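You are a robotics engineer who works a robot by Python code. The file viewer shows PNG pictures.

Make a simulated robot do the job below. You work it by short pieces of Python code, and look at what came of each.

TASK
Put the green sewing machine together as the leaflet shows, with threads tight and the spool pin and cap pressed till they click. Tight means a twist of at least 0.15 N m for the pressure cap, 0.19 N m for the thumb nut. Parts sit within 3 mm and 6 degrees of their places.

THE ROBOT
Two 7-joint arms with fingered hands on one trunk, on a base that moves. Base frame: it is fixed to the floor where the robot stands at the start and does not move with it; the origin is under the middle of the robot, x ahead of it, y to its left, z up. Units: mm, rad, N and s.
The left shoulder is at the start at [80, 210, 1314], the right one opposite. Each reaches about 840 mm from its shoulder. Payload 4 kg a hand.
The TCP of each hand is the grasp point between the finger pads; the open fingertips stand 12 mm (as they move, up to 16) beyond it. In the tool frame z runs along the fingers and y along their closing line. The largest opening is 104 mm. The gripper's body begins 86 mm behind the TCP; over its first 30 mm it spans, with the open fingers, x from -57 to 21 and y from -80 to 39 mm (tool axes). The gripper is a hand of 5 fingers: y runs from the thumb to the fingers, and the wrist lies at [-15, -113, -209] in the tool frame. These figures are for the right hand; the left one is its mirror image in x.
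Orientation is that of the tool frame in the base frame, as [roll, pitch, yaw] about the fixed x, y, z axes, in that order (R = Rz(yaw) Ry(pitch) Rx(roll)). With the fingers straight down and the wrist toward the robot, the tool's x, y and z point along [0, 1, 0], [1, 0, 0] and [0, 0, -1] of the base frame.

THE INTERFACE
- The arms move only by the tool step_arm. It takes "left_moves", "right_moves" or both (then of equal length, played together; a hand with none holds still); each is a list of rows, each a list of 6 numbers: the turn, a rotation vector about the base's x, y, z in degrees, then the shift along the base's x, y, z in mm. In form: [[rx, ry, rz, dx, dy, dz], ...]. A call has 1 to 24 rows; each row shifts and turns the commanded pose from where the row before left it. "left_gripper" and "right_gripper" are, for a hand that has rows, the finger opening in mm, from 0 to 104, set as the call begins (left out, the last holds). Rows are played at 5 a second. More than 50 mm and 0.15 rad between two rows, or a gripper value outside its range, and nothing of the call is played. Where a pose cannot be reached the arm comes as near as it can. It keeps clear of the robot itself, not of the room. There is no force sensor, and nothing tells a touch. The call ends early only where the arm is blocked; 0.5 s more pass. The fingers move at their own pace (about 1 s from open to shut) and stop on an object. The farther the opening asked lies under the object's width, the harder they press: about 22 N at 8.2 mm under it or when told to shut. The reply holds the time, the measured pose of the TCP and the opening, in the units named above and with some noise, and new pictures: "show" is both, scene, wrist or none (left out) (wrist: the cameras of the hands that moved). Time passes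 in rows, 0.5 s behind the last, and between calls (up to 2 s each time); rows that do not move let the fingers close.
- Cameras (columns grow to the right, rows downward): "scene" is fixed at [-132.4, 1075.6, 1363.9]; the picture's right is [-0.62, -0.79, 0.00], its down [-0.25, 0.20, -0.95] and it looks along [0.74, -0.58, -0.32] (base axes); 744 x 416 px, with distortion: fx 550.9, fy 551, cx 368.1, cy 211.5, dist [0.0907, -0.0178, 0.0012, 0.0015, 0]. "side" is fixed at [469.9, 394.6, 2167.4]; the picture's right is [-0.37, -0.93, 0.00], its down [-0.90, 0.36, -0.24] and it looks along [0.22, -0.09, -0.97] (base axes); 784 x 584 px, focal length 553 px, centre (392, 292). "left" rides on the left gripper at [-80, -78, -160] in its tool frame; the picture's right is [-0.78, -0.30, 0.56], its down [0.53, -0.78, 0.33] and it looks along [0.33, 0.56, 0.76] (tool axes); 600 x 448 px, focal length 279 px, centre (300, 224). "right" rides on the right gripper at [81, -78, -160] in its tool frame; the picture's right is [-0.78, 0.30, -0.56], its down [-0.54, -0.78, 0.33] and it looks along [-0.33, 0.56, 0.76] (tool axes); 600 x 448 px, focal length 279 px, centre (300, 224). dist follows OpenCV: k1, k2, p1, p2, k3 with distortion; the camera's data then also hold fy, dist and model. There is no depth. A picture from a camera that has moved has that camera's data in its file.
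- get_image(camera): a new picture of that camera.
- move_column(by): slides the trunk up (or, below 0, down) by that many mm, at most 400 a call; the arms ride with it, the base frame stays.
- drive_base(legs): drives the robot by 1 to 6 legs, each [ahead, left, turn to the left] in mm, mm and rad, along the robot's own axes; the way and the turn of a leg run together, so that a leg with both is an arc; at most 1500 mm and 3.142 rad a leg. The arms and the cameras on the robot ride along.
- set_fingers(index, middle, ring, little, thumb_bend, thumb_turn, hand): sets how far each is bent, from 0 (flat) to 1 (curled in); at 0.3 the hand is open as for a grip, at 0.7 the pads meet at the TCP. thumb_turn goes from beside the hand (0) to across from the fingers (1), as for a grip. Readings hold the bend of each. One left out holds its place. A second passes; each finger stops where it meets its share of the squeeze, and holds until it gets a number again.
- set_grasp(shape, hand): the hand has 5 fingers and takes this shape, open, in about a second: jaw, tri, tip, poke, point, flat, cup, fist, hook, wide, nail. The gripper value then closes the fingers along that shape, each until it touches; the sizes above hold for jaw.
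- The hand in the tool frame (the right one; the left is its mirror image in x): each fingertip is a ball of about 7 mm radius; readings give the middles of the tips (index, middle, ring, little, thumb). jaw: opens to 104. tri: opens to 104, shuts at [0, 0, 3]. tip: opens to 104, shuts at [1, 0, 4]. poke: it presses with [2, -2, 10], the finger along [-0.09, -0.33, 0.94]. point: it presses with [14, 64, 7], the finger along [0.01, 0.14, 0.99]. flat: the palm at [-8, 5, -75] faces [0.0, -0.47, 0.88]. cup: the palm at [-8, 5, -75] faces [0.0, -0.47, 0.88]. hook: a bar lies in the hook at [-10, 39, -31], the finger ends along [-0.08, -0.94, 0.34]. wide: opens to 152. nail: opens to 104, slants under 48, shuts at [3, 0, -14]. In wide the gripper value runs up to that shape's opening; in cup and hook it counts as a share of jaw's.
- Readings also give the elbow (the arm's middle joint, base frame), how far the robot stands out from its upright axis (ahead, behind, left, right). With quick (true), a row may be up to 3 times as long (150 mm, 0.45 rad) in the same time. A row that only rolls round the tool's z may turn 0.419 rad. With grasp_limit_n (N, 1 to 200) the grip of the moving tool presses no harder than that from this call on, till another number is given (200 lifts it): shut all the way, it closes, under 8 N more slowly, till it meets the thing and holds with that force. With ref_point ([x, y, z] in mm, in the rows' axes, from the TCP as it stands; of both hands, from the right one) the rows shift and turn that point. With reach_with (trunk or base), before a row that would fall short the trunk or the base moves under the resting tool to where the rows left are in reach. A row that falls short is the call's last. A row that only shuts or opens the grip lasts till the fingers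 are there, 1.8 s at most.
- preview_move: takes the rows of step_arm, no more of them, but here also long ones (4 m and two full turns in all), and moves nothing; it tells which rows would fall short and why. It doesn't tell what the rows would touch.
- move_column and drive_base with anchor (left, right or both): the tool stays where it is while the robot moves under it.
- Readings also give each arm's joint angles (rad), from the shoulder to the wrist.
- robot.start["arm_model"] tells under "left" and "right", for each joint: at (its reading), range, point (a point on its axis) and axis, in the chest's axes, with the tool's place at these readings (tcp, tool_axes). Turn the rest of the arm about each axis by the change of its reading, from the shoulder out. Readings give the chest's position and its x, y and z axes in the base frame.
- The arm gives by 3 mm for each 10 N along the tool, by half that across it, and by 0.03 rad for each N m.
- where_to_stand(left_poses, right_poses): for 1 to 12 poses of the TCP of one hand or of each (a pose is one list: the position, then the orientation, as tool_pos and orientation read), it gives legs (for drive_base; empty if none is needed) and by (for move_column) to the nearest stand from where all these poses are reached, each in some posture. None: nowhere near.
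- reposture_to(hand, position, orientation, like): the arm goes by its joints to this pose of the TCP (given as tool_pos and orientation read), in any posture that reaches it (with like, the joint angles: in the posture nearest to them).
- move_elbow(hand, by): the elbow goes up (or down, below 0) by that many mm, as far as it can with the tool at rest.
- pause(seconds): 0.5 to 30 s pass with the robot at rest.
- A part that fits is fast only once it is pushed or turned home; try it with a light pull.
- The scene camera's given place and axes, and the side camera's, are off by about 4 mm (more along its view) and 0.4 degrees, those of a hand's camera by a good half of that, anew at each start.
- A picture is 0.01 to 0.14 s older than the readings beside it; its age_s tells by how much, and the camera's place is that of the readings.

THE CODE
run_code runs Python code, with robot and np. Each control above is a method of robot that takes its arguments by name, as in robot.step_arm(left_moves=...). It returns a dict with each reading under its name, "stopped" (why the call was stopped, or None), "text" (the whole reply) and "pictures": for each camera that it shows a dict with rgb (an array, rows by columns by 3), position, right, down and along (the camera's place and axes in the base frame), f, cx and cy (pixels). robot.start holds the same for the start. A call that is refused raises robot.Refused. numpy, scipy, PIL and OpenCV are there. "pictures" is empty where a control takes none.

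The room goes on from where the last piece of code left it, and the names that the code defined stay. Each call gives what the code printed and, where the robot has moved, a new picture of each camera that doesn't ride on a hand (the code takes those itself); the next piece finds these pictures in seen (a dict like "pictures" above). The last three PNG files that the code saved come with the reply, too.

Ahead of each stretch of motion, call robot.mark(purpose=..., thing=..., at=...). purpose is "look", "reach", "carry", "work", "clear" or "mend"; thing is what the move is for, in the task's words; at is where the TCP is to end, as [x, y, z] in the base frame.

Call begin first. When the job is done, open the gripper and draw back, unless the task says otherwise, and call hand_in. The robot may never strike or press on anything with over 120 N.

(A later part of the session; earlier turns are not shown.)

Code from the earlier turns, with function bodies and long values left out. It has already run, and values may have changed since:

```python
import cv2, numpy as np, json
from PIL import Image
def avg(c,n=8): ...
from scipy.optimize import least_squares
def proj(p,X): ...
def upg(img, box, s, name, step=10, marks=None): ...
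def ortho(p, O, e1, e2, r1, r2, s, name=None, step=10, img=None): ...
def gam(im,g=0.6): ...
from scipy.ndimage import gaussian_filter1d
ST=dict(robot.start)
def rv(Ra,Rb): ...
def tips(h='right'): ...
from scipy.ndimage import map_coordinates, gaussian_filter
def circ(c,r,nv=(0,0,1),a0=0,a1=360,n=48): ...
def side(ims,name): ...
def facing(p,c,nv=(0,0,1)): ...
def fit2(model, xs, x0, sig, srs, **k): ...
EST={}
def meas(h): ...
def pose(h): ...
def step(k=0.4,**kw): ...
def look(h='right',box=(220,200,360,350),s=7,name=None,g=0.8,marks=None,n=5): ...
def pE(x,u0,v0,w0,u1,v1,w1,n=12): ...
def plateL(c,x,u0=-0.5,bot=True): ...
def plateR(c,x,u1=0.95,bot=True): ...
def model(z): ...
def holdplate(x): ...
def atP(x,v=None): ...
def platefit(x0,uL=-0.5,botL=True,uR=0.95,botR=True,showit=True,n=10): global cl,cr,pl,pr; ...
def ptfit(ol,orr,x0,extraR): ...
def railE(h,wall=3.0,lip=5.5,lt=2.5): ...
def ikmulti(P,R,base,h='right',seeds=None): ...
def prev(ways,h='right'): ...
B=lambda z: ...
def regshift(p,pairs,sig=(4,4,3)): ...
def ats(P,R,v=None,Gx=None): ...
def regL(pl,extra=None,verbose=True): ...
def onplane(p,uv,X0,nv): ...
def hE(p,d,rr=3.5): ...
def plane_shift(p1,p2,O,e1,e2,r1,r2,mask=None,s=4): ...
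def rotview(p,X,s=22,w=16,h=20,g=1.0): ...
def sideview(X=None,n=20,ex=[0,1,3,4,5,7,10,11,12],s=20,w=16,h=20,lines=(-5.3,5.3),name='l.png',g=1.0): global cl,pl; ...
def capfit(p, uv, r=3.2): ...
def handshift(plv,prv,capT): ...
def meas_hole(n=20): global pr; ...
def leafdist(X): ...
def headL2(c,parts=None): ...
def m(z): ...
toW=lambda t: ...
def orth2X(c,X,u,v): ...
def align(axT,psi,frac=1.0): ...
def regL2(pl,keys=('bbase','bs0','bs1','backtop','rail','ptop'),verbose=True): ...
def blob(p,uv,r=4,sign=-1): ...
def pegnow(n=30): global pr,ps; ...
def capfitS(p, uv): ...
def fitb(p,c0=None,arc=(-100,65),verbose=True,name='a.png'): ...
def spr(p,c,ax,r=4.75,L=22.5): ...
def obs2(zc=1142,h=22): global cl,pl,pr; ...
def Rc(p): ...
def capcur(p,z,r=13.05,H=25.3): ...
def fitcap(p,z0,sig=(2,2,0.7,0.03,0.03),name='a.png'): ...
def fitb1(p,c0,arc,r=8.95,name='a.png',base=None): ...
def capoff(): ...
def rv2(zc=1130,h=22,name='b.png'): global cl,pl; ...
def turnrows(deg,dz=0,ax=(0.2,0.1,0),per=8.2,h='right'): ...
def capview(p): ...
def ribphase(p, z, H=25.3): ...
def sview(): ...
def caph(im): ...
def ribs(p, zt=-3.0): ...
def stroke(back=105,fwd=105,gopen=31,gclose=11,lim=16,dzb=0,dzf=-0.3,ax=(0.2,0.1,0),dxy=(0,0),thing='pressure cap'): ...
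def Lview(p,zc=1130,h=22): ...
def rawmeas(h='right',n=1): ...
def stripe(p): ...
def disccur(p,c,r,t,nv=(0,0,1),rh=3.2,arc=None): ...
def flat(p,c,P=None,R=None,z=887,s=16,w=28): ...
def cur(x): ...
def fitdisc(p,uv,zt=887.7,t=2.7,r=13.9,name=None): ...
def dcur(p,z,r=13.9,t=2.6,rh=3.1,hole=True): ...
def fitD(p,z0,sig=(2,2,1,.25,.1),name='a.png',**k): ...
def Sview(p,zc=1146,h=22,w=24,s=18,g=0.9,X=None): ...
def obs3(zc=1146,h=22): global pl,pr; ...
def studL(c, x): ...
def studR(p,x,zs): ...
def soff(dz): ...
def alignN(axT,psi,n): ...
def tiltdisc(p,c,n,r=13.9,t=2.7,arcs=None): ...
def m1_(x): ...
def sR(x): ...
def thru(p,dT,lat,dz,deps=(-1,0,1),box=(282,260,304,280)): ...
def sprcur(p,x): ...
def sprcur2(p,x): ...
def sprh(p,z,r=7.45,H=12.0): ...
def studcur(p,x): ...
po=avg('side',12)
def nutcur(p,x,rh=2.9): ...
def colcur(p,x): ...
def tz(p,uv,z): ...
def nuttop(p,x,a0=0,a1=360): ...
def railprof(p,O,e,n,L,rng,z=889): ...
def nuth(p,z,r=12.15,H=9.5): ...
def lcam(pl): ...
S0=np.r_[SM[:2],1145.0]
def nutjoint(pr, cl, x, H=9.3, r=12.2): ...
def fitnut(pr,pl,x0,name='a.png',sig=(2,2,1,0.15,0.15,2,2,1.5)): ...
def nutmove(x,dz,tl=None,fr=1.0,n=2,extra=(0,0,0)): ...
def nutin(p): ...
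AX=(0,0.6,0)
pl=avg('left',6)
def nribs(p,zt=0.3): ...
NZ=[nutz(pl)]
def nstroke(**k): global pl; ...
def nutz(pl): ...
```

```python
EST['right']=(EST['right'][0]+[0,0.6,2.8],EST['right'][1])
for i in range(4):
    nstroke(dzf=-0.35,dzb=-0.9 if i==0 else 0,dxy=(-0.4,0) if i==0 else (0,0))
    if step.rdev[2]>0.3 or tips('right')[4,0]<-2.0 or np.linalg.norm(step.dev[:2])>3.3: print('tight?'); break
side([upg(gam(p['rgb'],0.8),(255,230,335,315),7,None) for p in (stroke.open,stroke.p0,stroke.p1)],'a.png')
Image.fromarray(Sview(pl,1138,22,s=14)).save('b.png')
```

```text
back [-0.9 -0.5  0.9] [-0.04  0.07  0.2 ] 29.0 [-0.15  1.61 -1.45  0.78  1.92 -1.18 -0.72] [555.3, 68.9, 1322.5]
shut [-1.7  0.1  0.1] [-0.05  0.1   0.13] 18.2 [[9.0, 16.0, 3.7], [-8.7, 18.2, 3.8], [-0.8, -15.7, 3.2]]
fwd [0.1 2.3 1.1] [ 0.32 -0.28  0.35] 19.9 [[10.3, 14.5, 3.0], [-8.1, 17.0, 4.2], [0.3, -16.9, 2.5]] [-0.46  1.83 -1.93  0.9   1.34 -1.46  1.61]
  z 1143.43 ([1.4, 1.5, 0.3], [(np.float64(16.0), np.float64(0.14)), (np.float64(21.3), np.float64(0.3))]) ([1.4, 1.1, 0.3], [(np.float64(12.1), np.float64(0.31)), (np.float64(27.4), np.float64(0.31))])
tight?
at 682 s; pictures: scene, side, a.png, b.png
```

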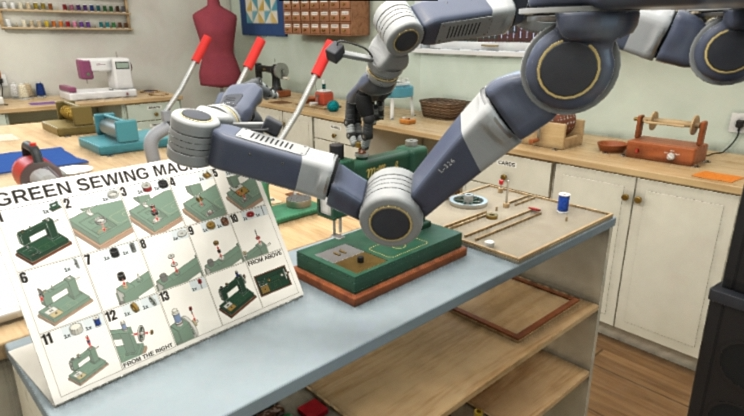

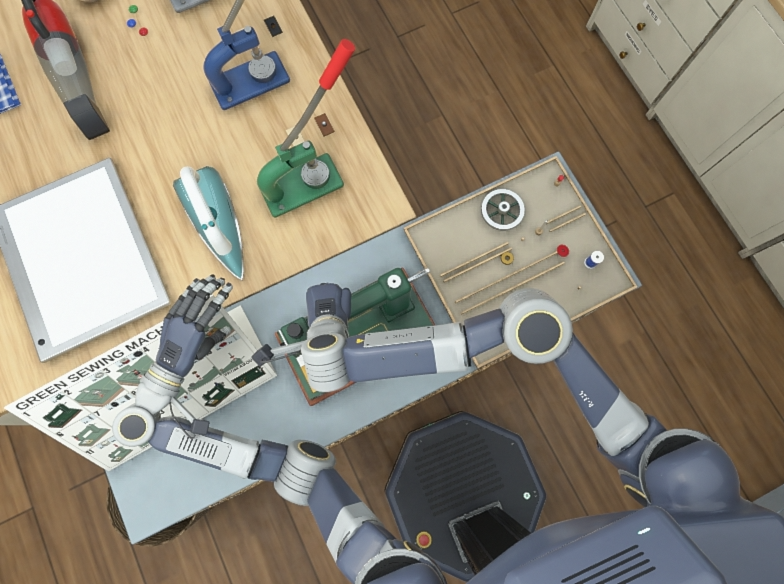

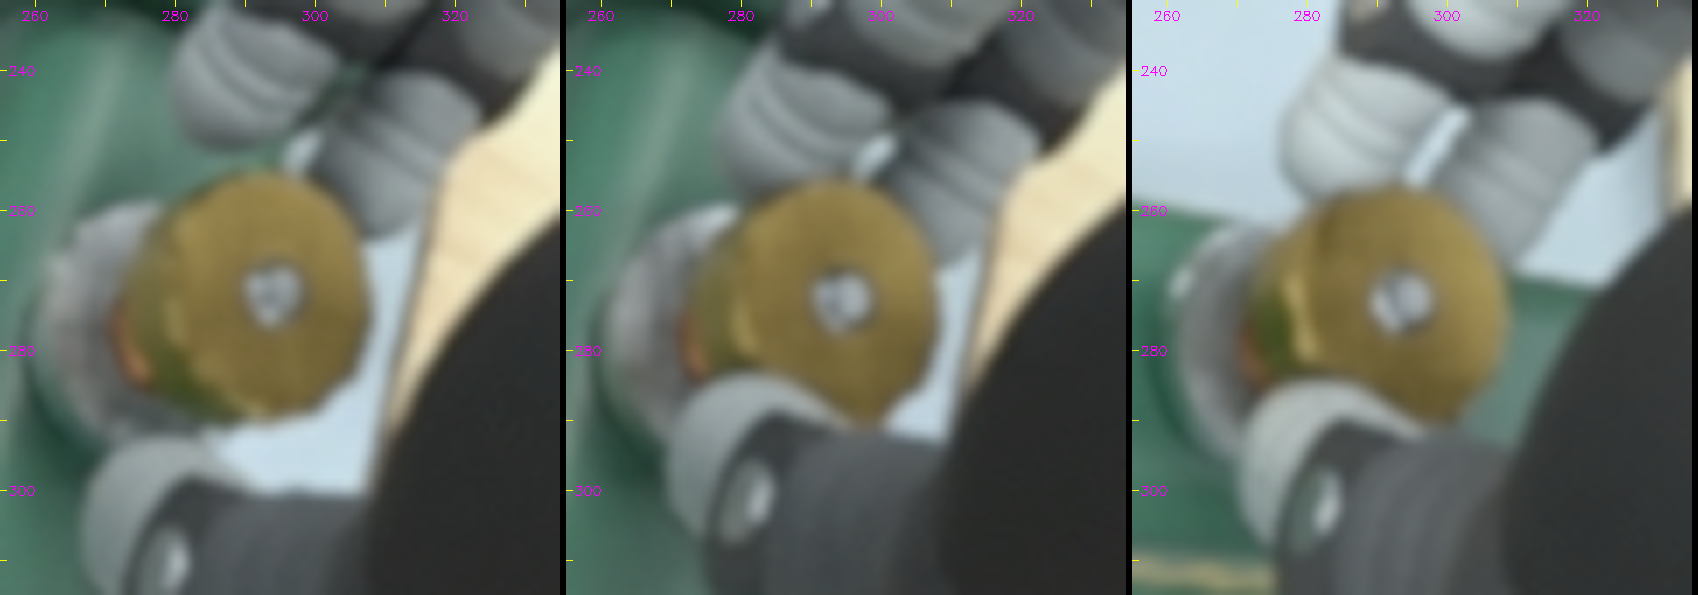

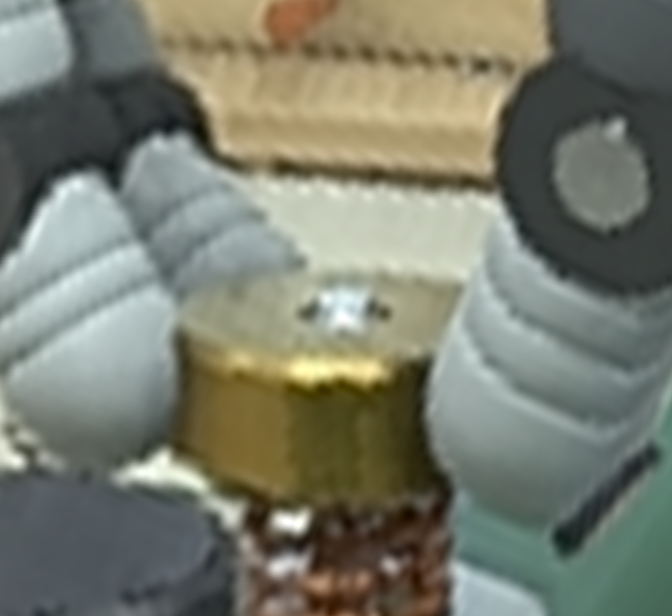

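```python
for i in range(3):
    nstroke(dzf=-0.3,dxy=(0.2,-0.4) if i==0 else (0,0))
    if step.rdev[2]>0.45 or tips('right')[4,0]<-2.0 or np.linalg.norm(step.dev[:2])>3.3: print('tight?'); break
side([upg(gam(p['rgb'],0.8),(255,230,335,315),7,None) for p in (stroke.open,stroke.p0,stroke.p1)],'a.png')
Image.fromarray(Sview(pl,1138,22,s=14)).save('b.png')
```

```text
back [ 0.4 -0.6  0.3] [ 0.13 -0.03  0.12] 28.6 [-0.15  1.59 -1.43  0.78  1.9  -1.18 -0.72] [553.6, 70.1, 1322.0]
shut [0.5 0.3 0.2] [0.13 0.03 0.08] 19.8 [[8.8, 17.1, 3.9], [-9.0, 16.5, 4.1], [0.2, -14.7, 1.8]]
fwd [ 0.3 -2.1  1.4] [-0.32 -0.09 -0.16] 16.1 [[9.7, 15.7, 3.3], [-8.8, 13.1, 3.5], [-2.3, -16.6, 3.3]] [-0.47  1.84 -1.97  0.89  1.38 -1.45  1.61]
  z 1142.44 ([3.1, 2.0, 0.3], [(np.float64(25.4), np.float64(0.21)), (np.float64(25.4), np.float64(0.24))]) ([1.9, 3.1, 0.3], [(np.float64(19.9), np.float64(0.95)), (np.float64(10.3), np.float64(0.07))])
tight?
at 691 s; pictures: scene, side, a.png, b.png
```

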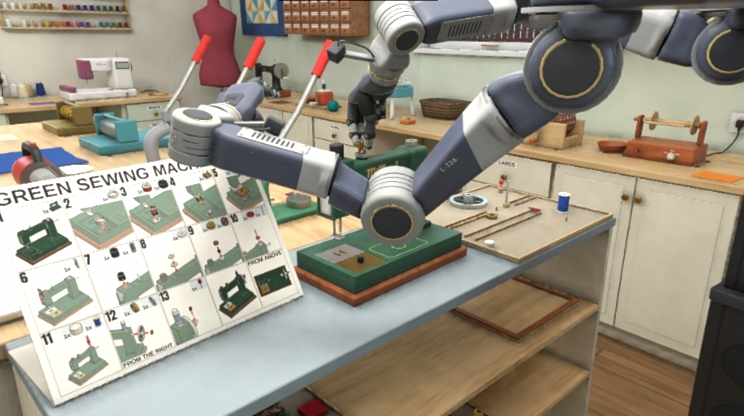

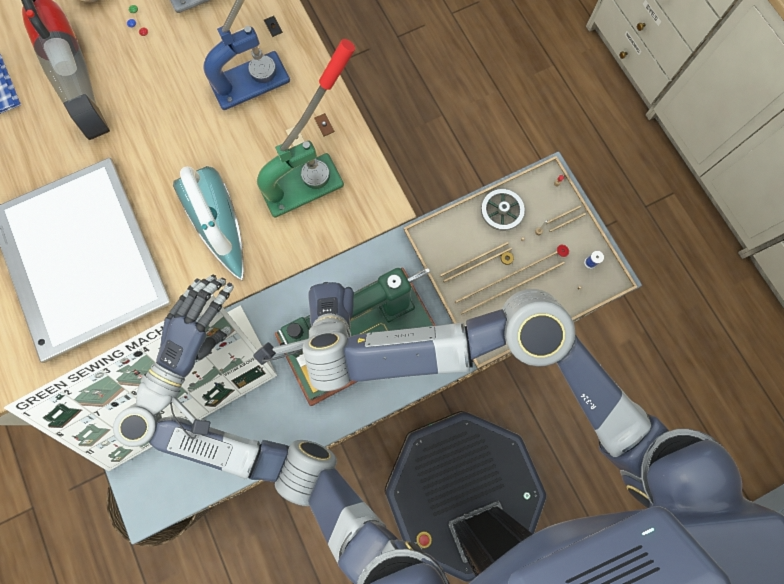

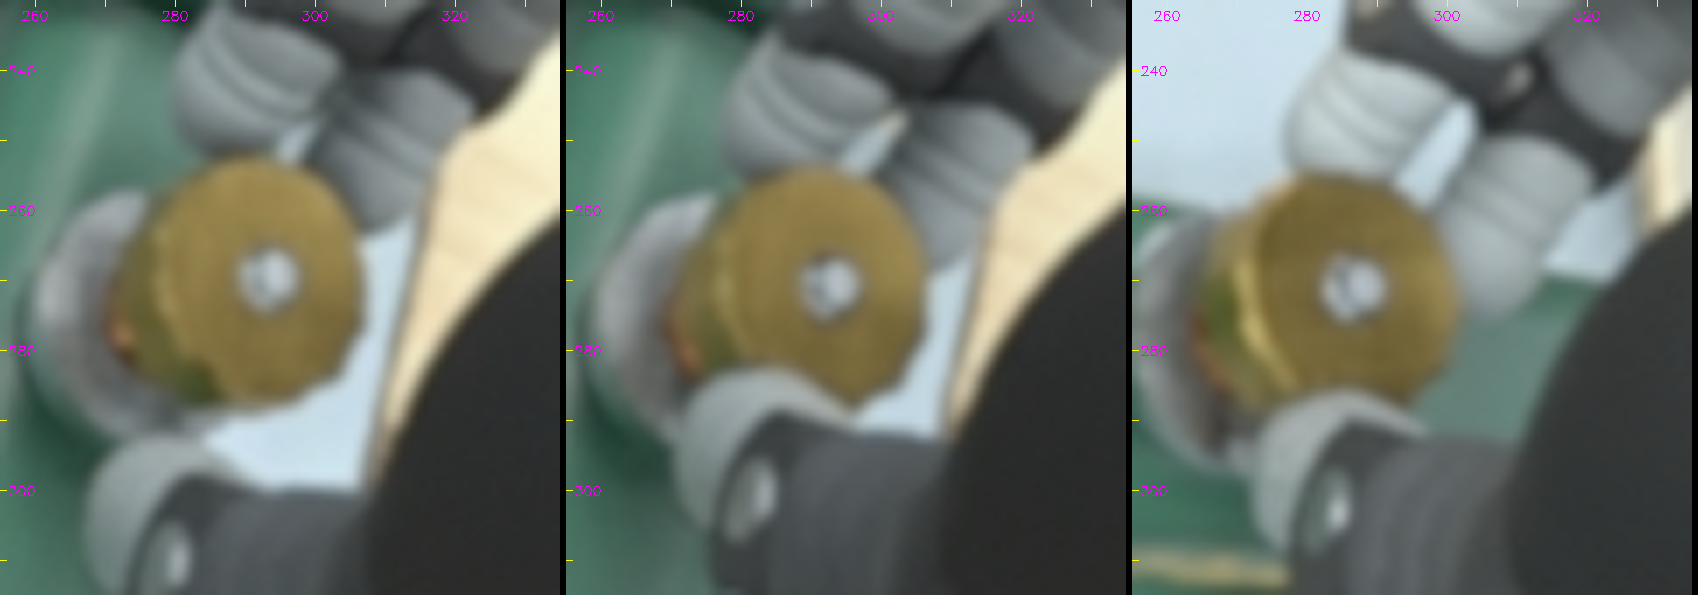

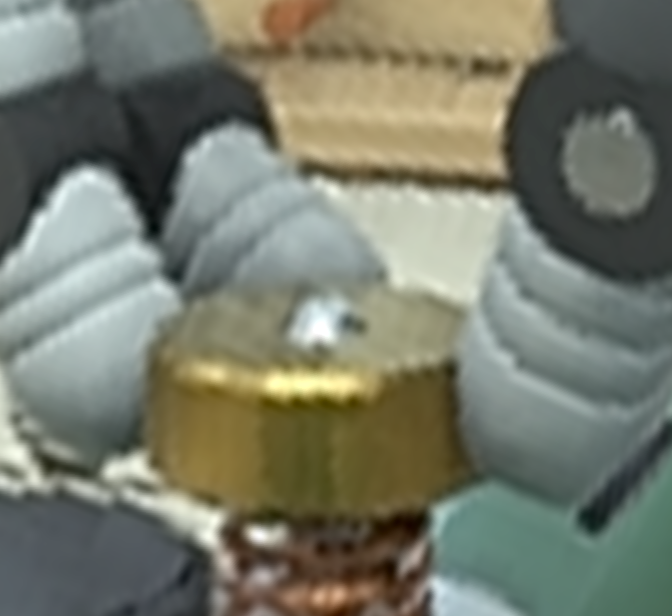

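```python
stroke(back=55,fwd=0,gopen=29,ax=AX,thing='thumb nut',dzb=-0.5)
pl=stroke.L; nutz.z=1143.5; print(nutz(pl),nribs(stroke.open))
upg(gam(stroke.open['rgb'],0.8),(255,230,335,315),8,'a.png')
Image.fromarray(Sview(pl,1138,22,s=14)).save('b.png')
po2=avg('side',12)
a=po['f32'].mean(2)[330:410,275:445]; b=po2['f32'].mean(2)[330:410,275:445]
m=np.zeros(a.shape,np.uint8); m[45:78,25:60]=1
w_=np.eye(2,3,dtype=np.float32); print(cv2.findTransformECC(a,b,w_,cv2.MOTION_TRANSLATION,(3,100,1e-6),m,3)[1])
side([upg(p['rgb'],(265,255,455,415),4,None) for p in (po,po2)],'c.png')
```

```text
back [-1.6 -0.8 -1.7] [-0.39 -0.08  0.11] 28.7 [-0.12  1.81 -1.78  1.16  1.48 -0.94  0.67] [546.4, 59.2, 1390.0]
1143.3 ([2.3, 3.6, 0.3], [(np.float64(6.4), np.float64(0.22)), (np.float64(6.5), np.float64(0.21))])
[[ 1.     0.    -0.108]
 [ 0.     1.     0.114]]
at 694 s; pictures: scene, side, a.png, b.png, c.png
```

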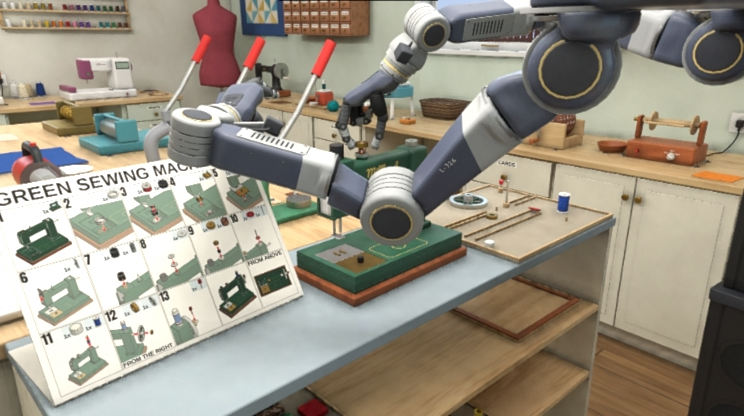

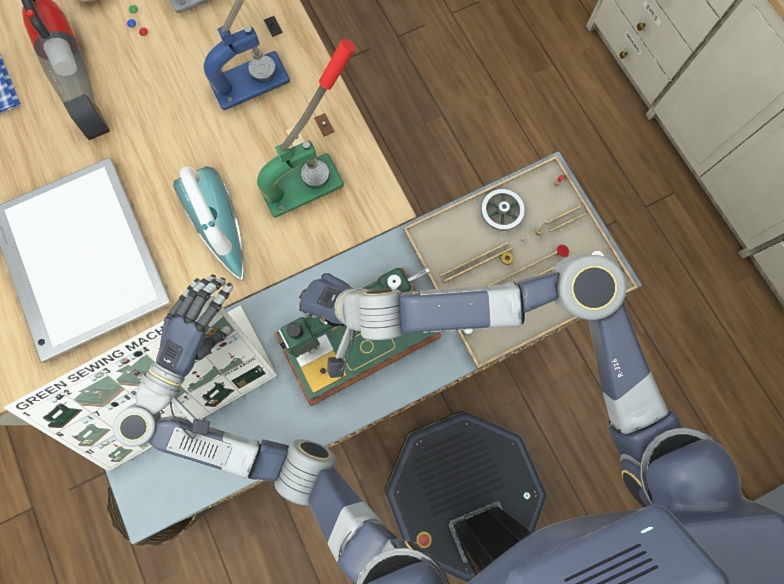

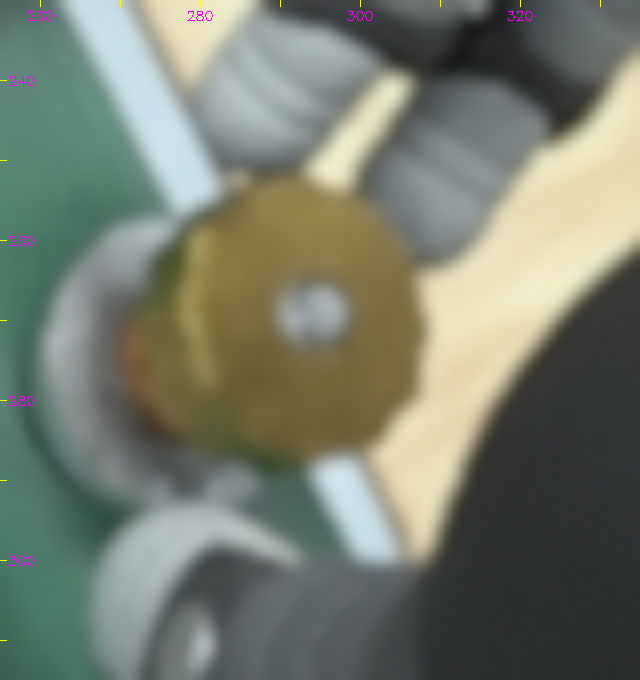

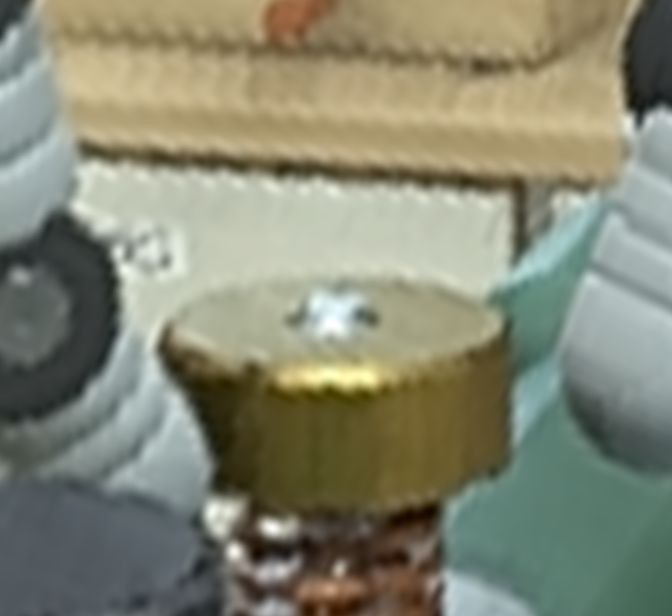

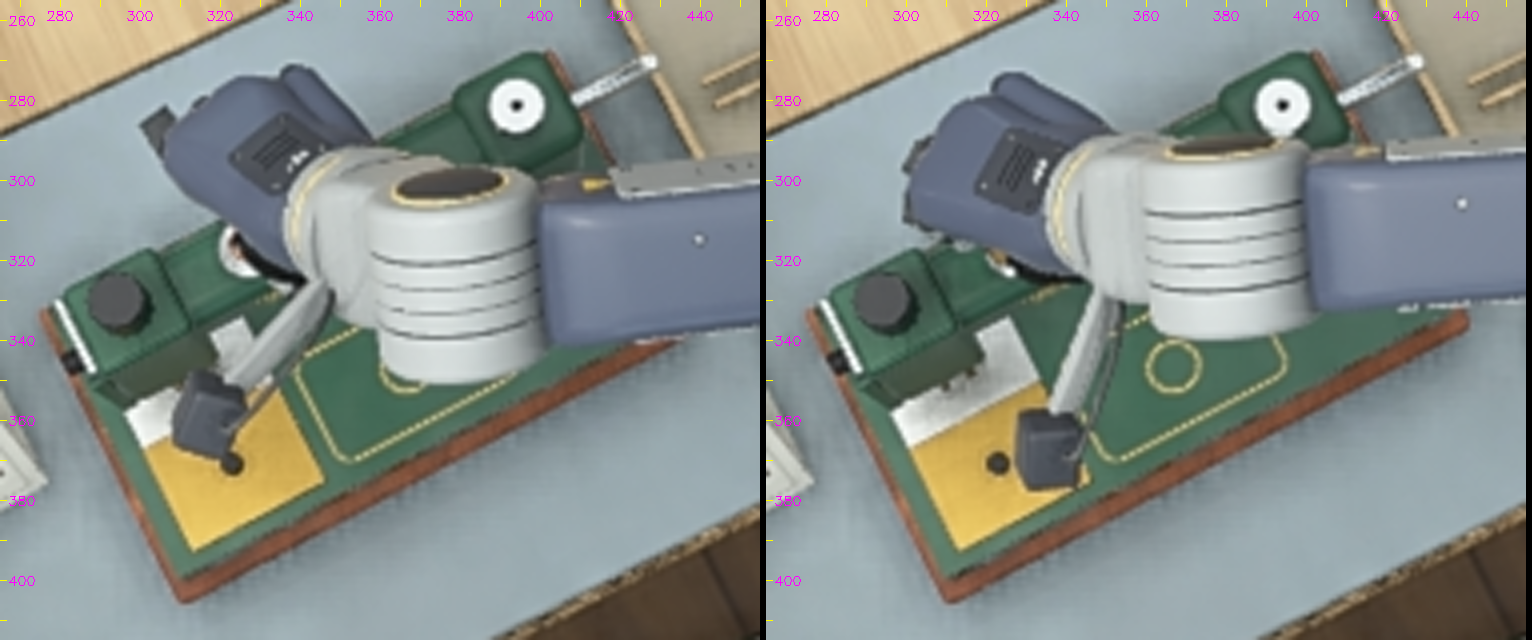

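```python
P_,R_=pose('right'); d=R_@np.array([0.6,1.0,0]); d[2]=0.4
r=step(k=0,right_moves=[[0,0,0,*map(float,d)],[0.]*6],right_gripper=8,grasp_limit_n=200)
def st():
    ms=[meas('right') for i in range(6)]; P_,R_=pose('right')
    print('dev',(np.mean([m[0] for m in ms],0)-P_).round(1),'rdev',np.mean([np.degrees(rv(R_,m[1])) for m in ms],0).round(2),'gap',ST['right_finger_gap'],tips('right')[[0,1,4]].tolist())
st(); q0=look('right',n=8); L0=avg('left',6); print(nribs(q0))
r=step(k=0,right_moves=turnrows(-20,0,AX,per=7)); st(); q1=look('right',n=8); L1=avg('left',6); print(nribs(q1))
side([upg(gam(p['rgb'],0.8),(255,230,335,315),8,None) for p in (q0,q1)],'a.png')
side([Sview(p,1138,22,s=14) for p in (L0,L1)],'b.png')
```

```text
dev [-1.2  0.7 -0.4] rdev [-0.3  -0.02  0.1 ] gap 18.3 [[8.0, 16.0, 4.5], [-10.3, 16.4, 2.7], [0.1, -16.8, 2.8]]
([1.8, 1.7, 0.3], [(np.float64(5.1), np.float64(0.17)), (np.float64(4.5), np.float64(0.14))])
dev [-1.8  1.  -0.9] rdev [0.01 0.08 0.39] gap 17.3 [[9.1, 14.0, 3.6], [-9.1, 16.8, 3.2], [-4.7, -16.1, 1.5]]
([0.4, 1.7, 0.5], [(np.float64(16.4), np.float64(0.16)), (np.float64(19.1), np.float64(0.28))])
at 697 s; pictures: scene, side, a.png, b.png
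```

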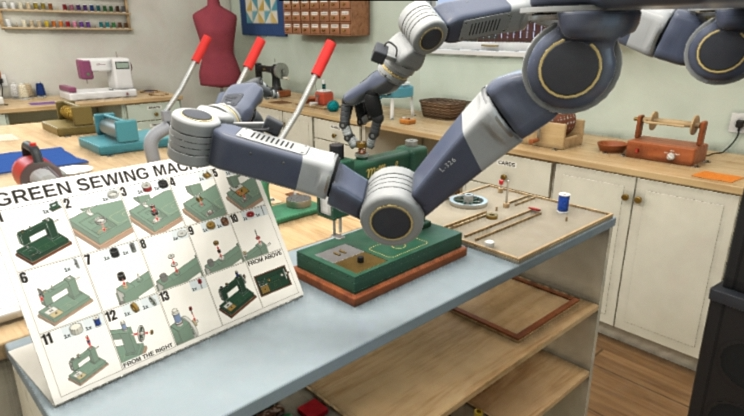

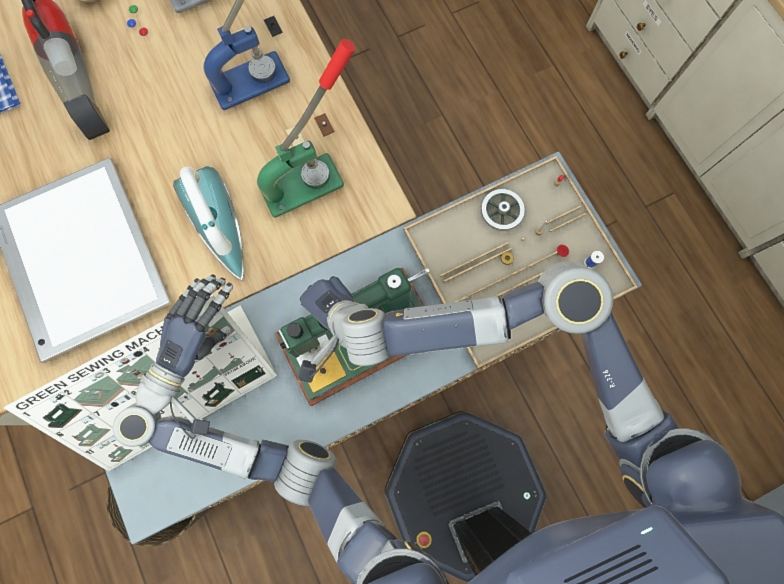

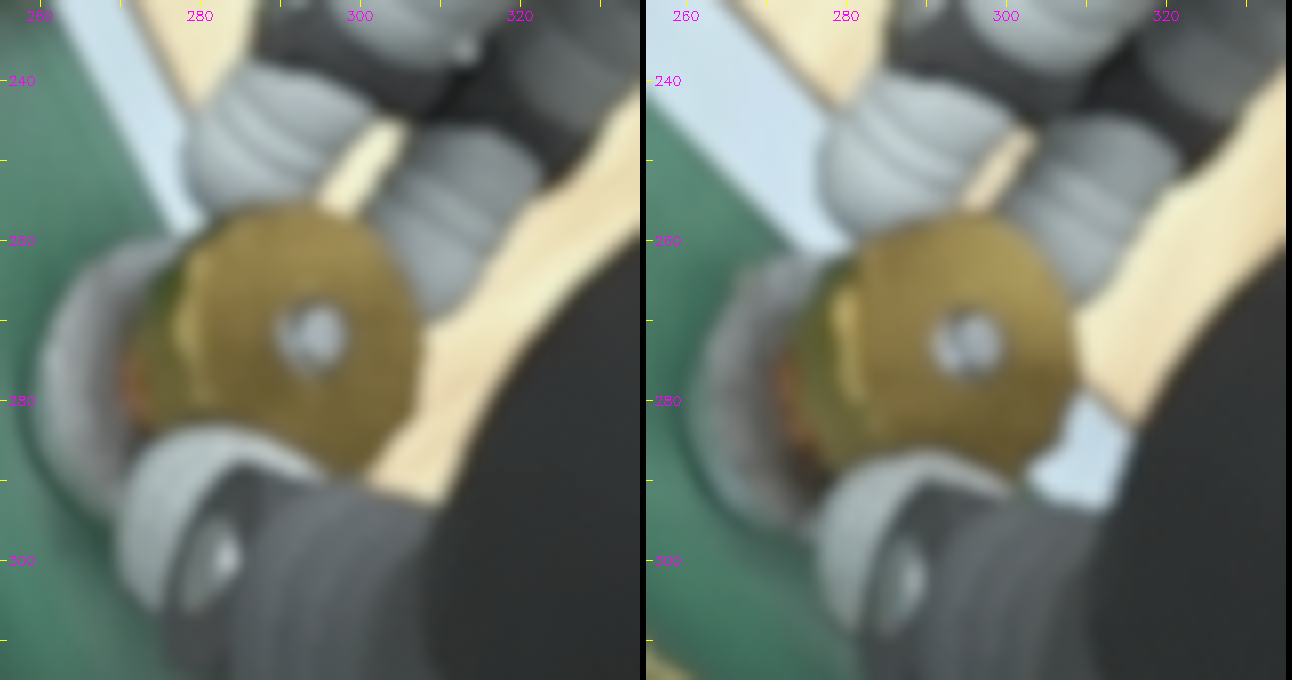

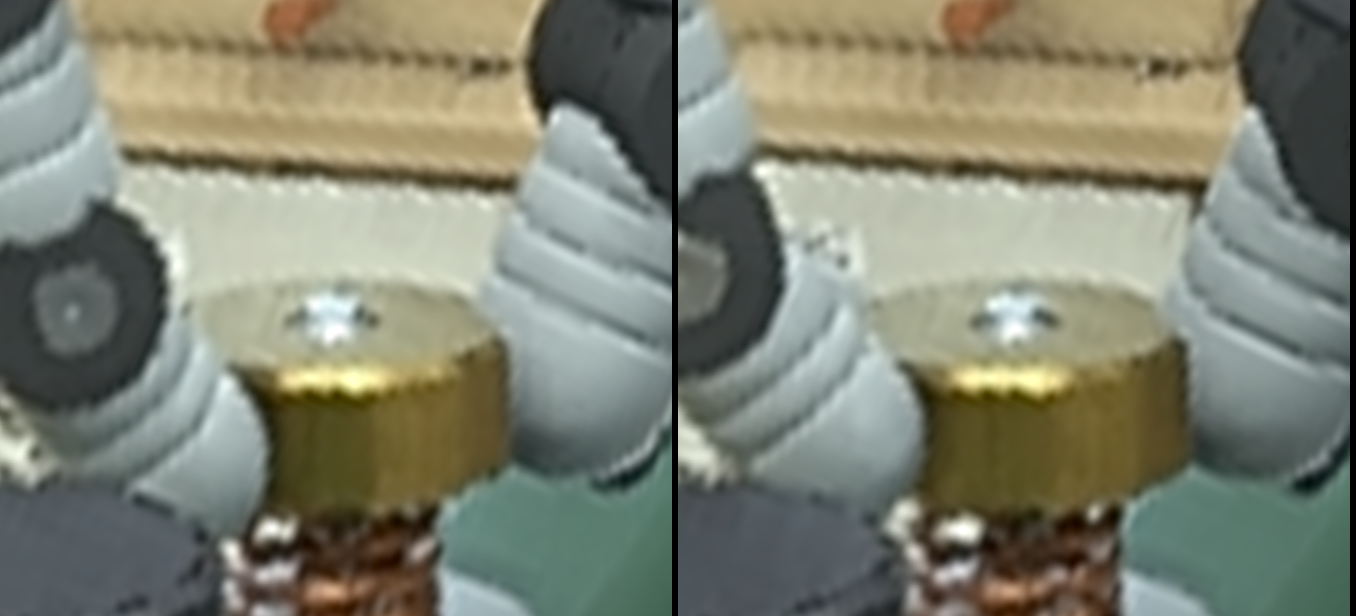

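```python
r=step(k=0,right_moves=turnrows(-14,0,AX,per=5)); st(); q2=look('right',n=8); L2=avg('left',6); print(nribs(q2))
side([upg(gam(p['rgb'],0.8),(255,230,335,315),8,None) for p in (q1,q2)],'a.png')
side([Sview(p,1138,22,s=14) for p in (L1,L2)],'b.png')
```

```text
dev [-0.6  1.3 -0.5] rdev [0.06 0.26 0.62] gap 16.5 [[10.5, 14.6, 4.2], [-9.1, 16.8, 3.2], [-3.1, -16.1, 1.5]]
([1.8, 1.2, 0.4], [(np.float64(12.2), np.float64(0.14)), (np.float64(19.7), np.float64(0.37))])
at 698 s; pictures: scene, side, a.png, b.png
```

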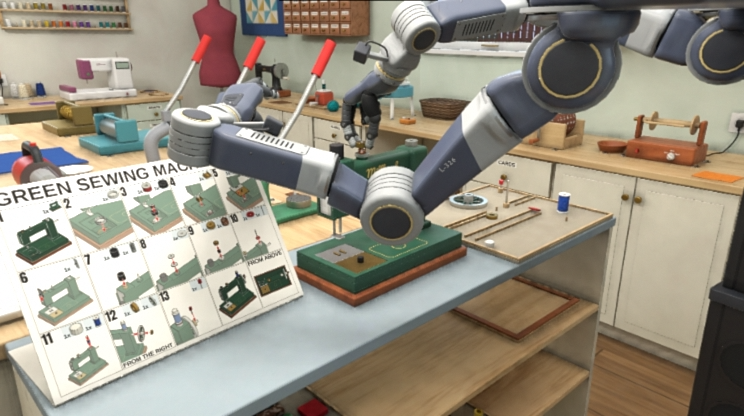

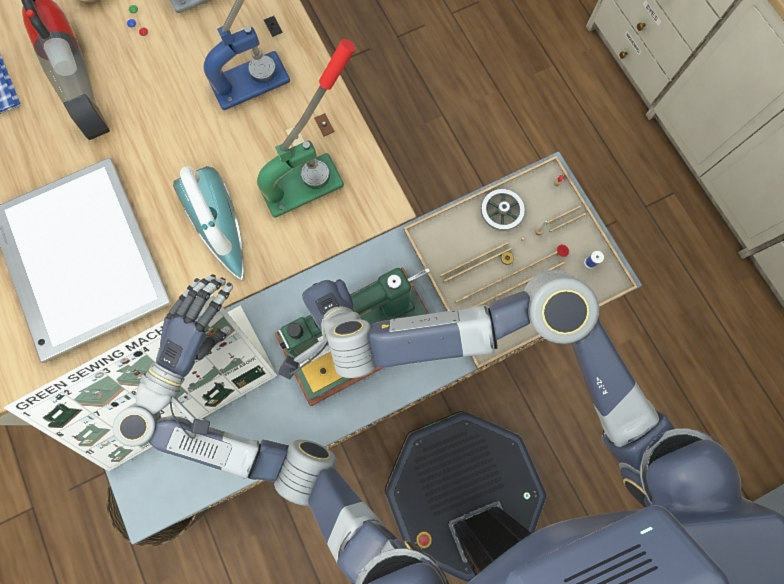

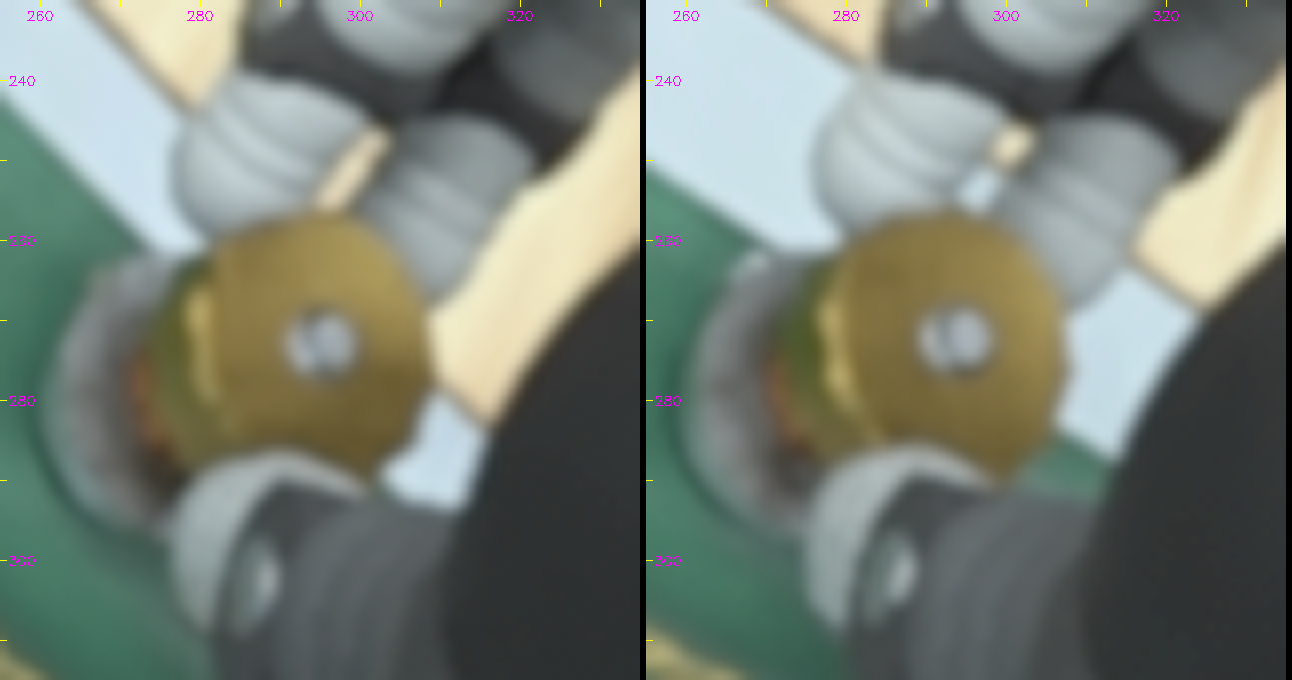

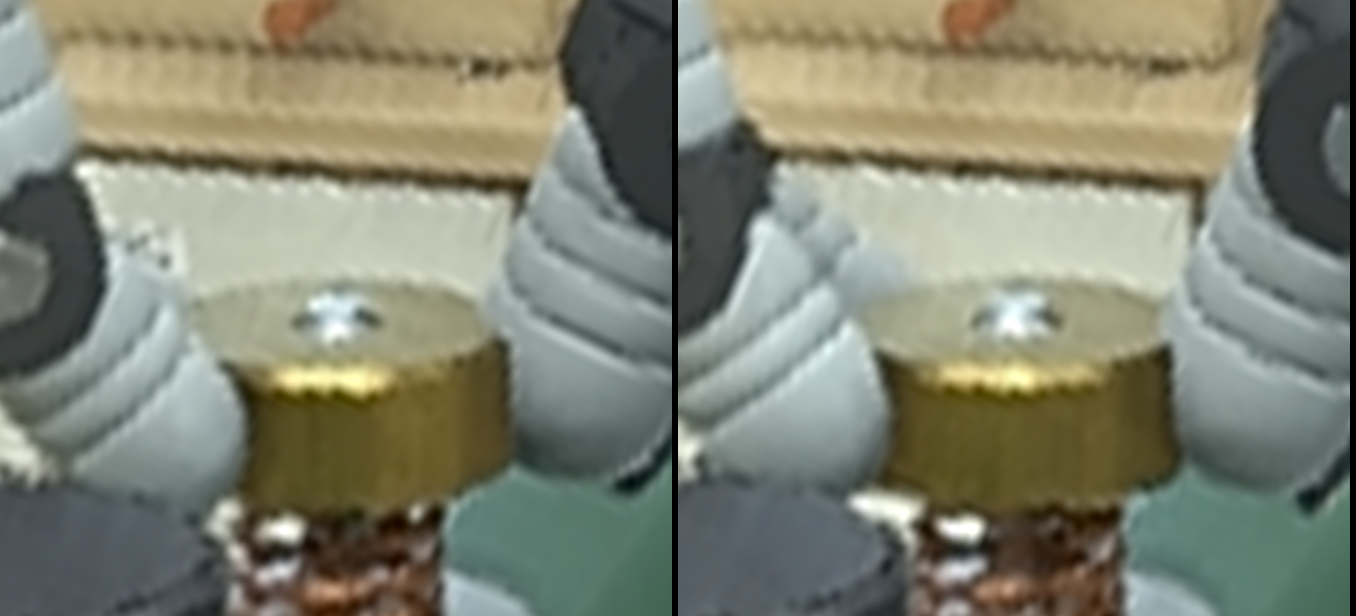

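```python
ims=[]
for p in (stroke.open,q0,q1,q2):
    z=nutin(p); P_,R_=p['tool']; c=P_+R_@z
    ims.append(gam(ortho(p,c,np.array([1.,0,0]),np.array([0,1.,0]),(-17,17),(-17,17),12,step=0),0.8))
side(ims,'a.png')
side([Sview(p,1133,12,w=15,s=19) for p in (L0,L1,L2)],'b.png')
```

```text
at 698 s; pictures: a.png, b.png
```

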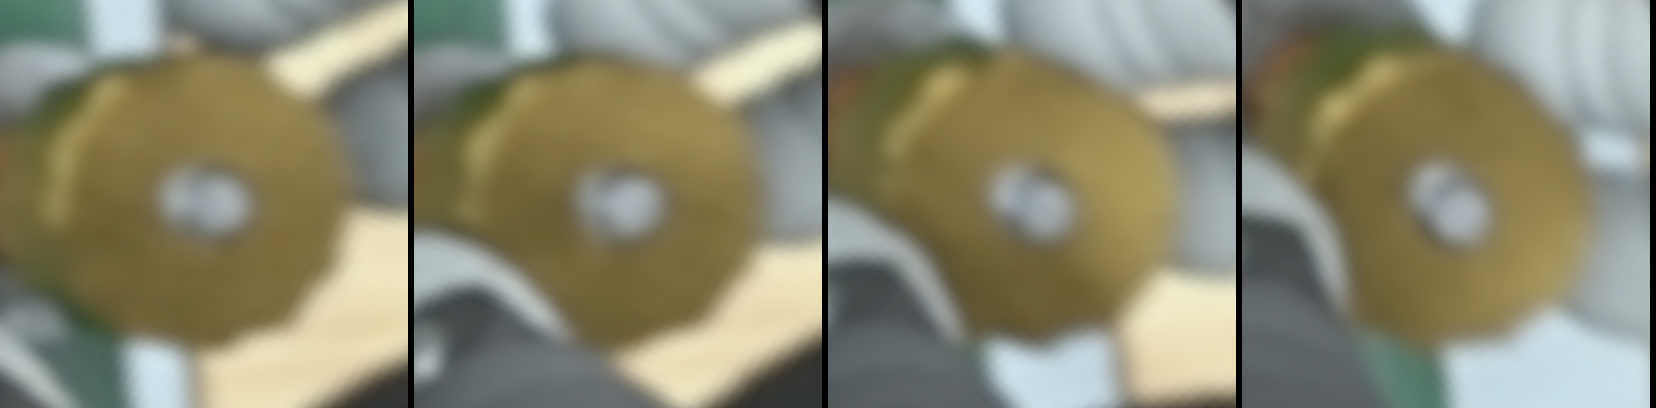

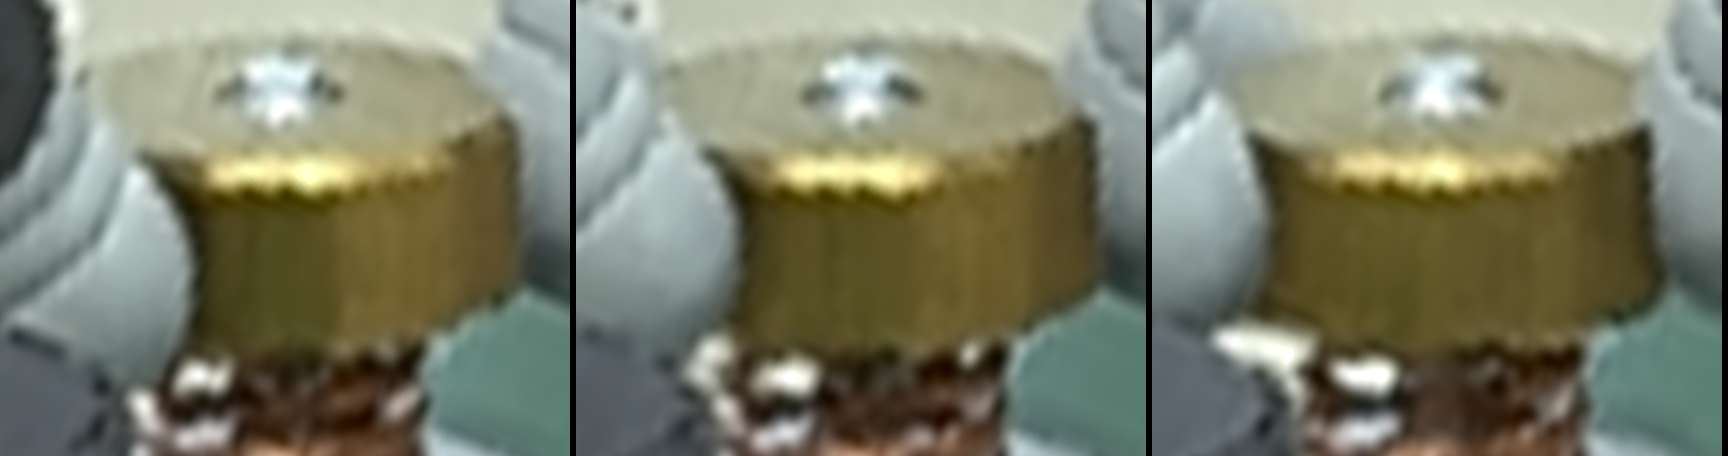

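```python
r=step(k=0,right_moves=turnrows(-8,0,AX,per=4)); st(); q3=look('right',n=8); L3=avg('left',6); print(nribs(q3))
ims=[]
for p in (q1,q2,q3):
    z=nutin(p); P_,R_=p['tool']; c=P_+R_@z
    ims.append(gam(ortho(p,c,np.array([1.,0,0]),np.array([0,1.,0]),(-17,17),(-17,17),14,step=0),0.8))
side(ims,'a.png')
```

```text
dev [-0.3  0.8  0.4] rdev [-0.12  0.11  0.49] gap 16.5 [[10.5, 14.6, 4.2], [-9.1, 16.8, 3.2], [-3.8, -15.9, 2.0]]
([2.0, 1.1, 0.4], [(np.float64(10.1), np.float64(0.36)), (np.float64(19.2), np.float64(0.07))])
at 699 s; pictures: scene, side, a.png
```

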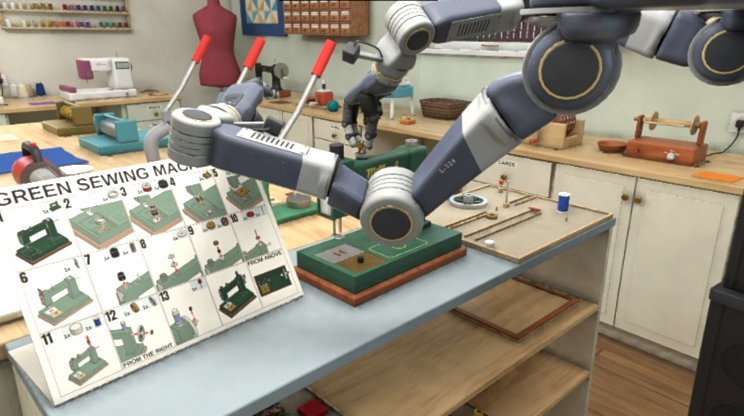

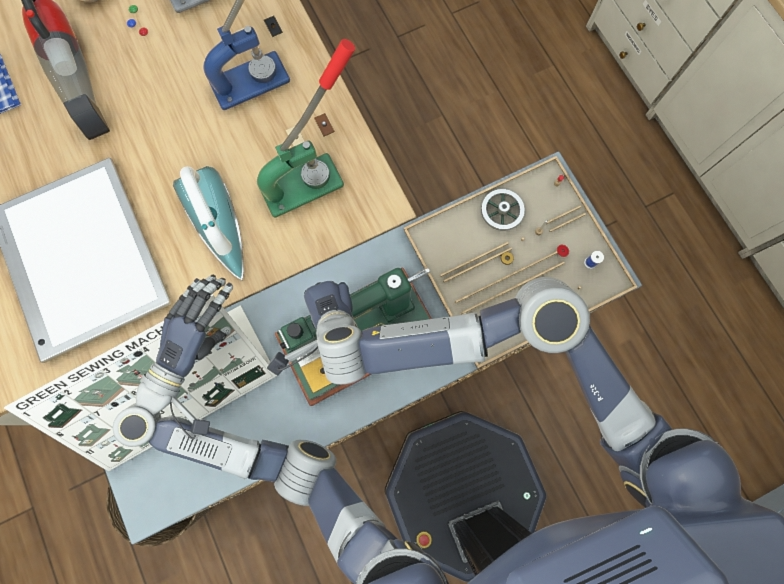

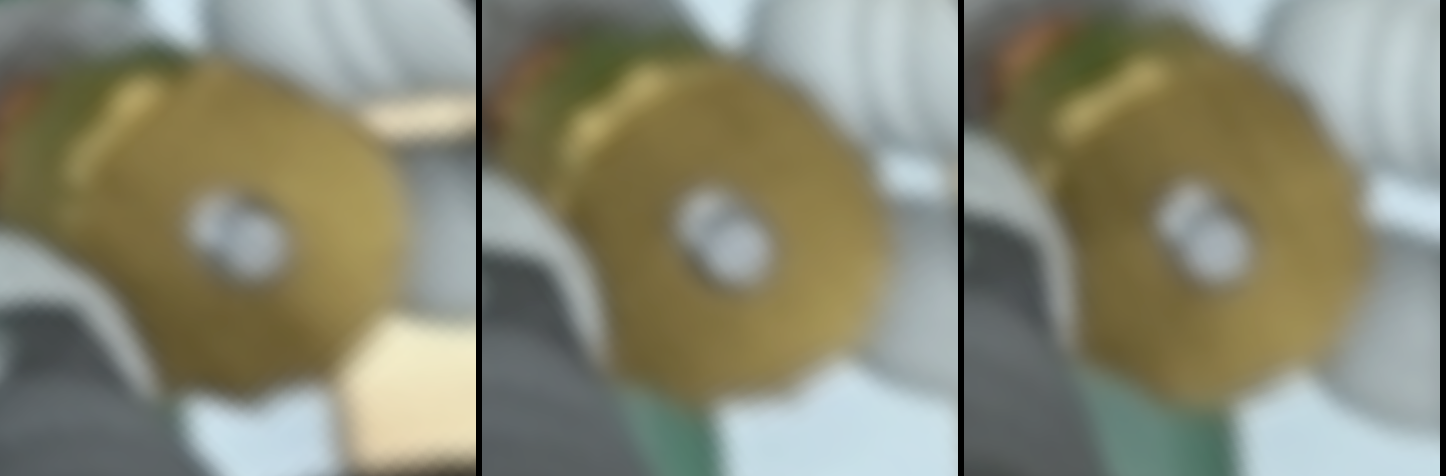

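```python
r=step(k=0,right_moves=turnrows(-11,0,AX,per=4)); st(); q4=look('right',n=8); L4=avg('left',6); print(nribs(q4))
ims=[]
for p in (q2,q3,q4):
    z=nutin(p); P_,R_=p['tool']; c=P_+R_@z
    ims.append(gam(ortho(p,c,np.array([1.,0,0]),np.array([0,1.,0]),(-17,17),(-17,17),14,step=0),0.8))
side(ims,'a.png')
side([Sview(p,1133,12,w=15,s=19) for p in (L2,L3,L4)],'b.png')
```

```text
dev [6.4 2.5 2.3] rdev [ 0.15 -0.24  0.09] gap 10.5 [[8.1, 10.4, 2.9], [-9.2, 11.7, 3.3], [13.9, 4.3, -4.2]]
([1.1, 1.7, 0.2], [(np.float64(16.1), np.float64(0.05)), (np.float64(11.8), np.float64(0.04))])
at 701 s; pictures: scene, side, a.png, b.png
```

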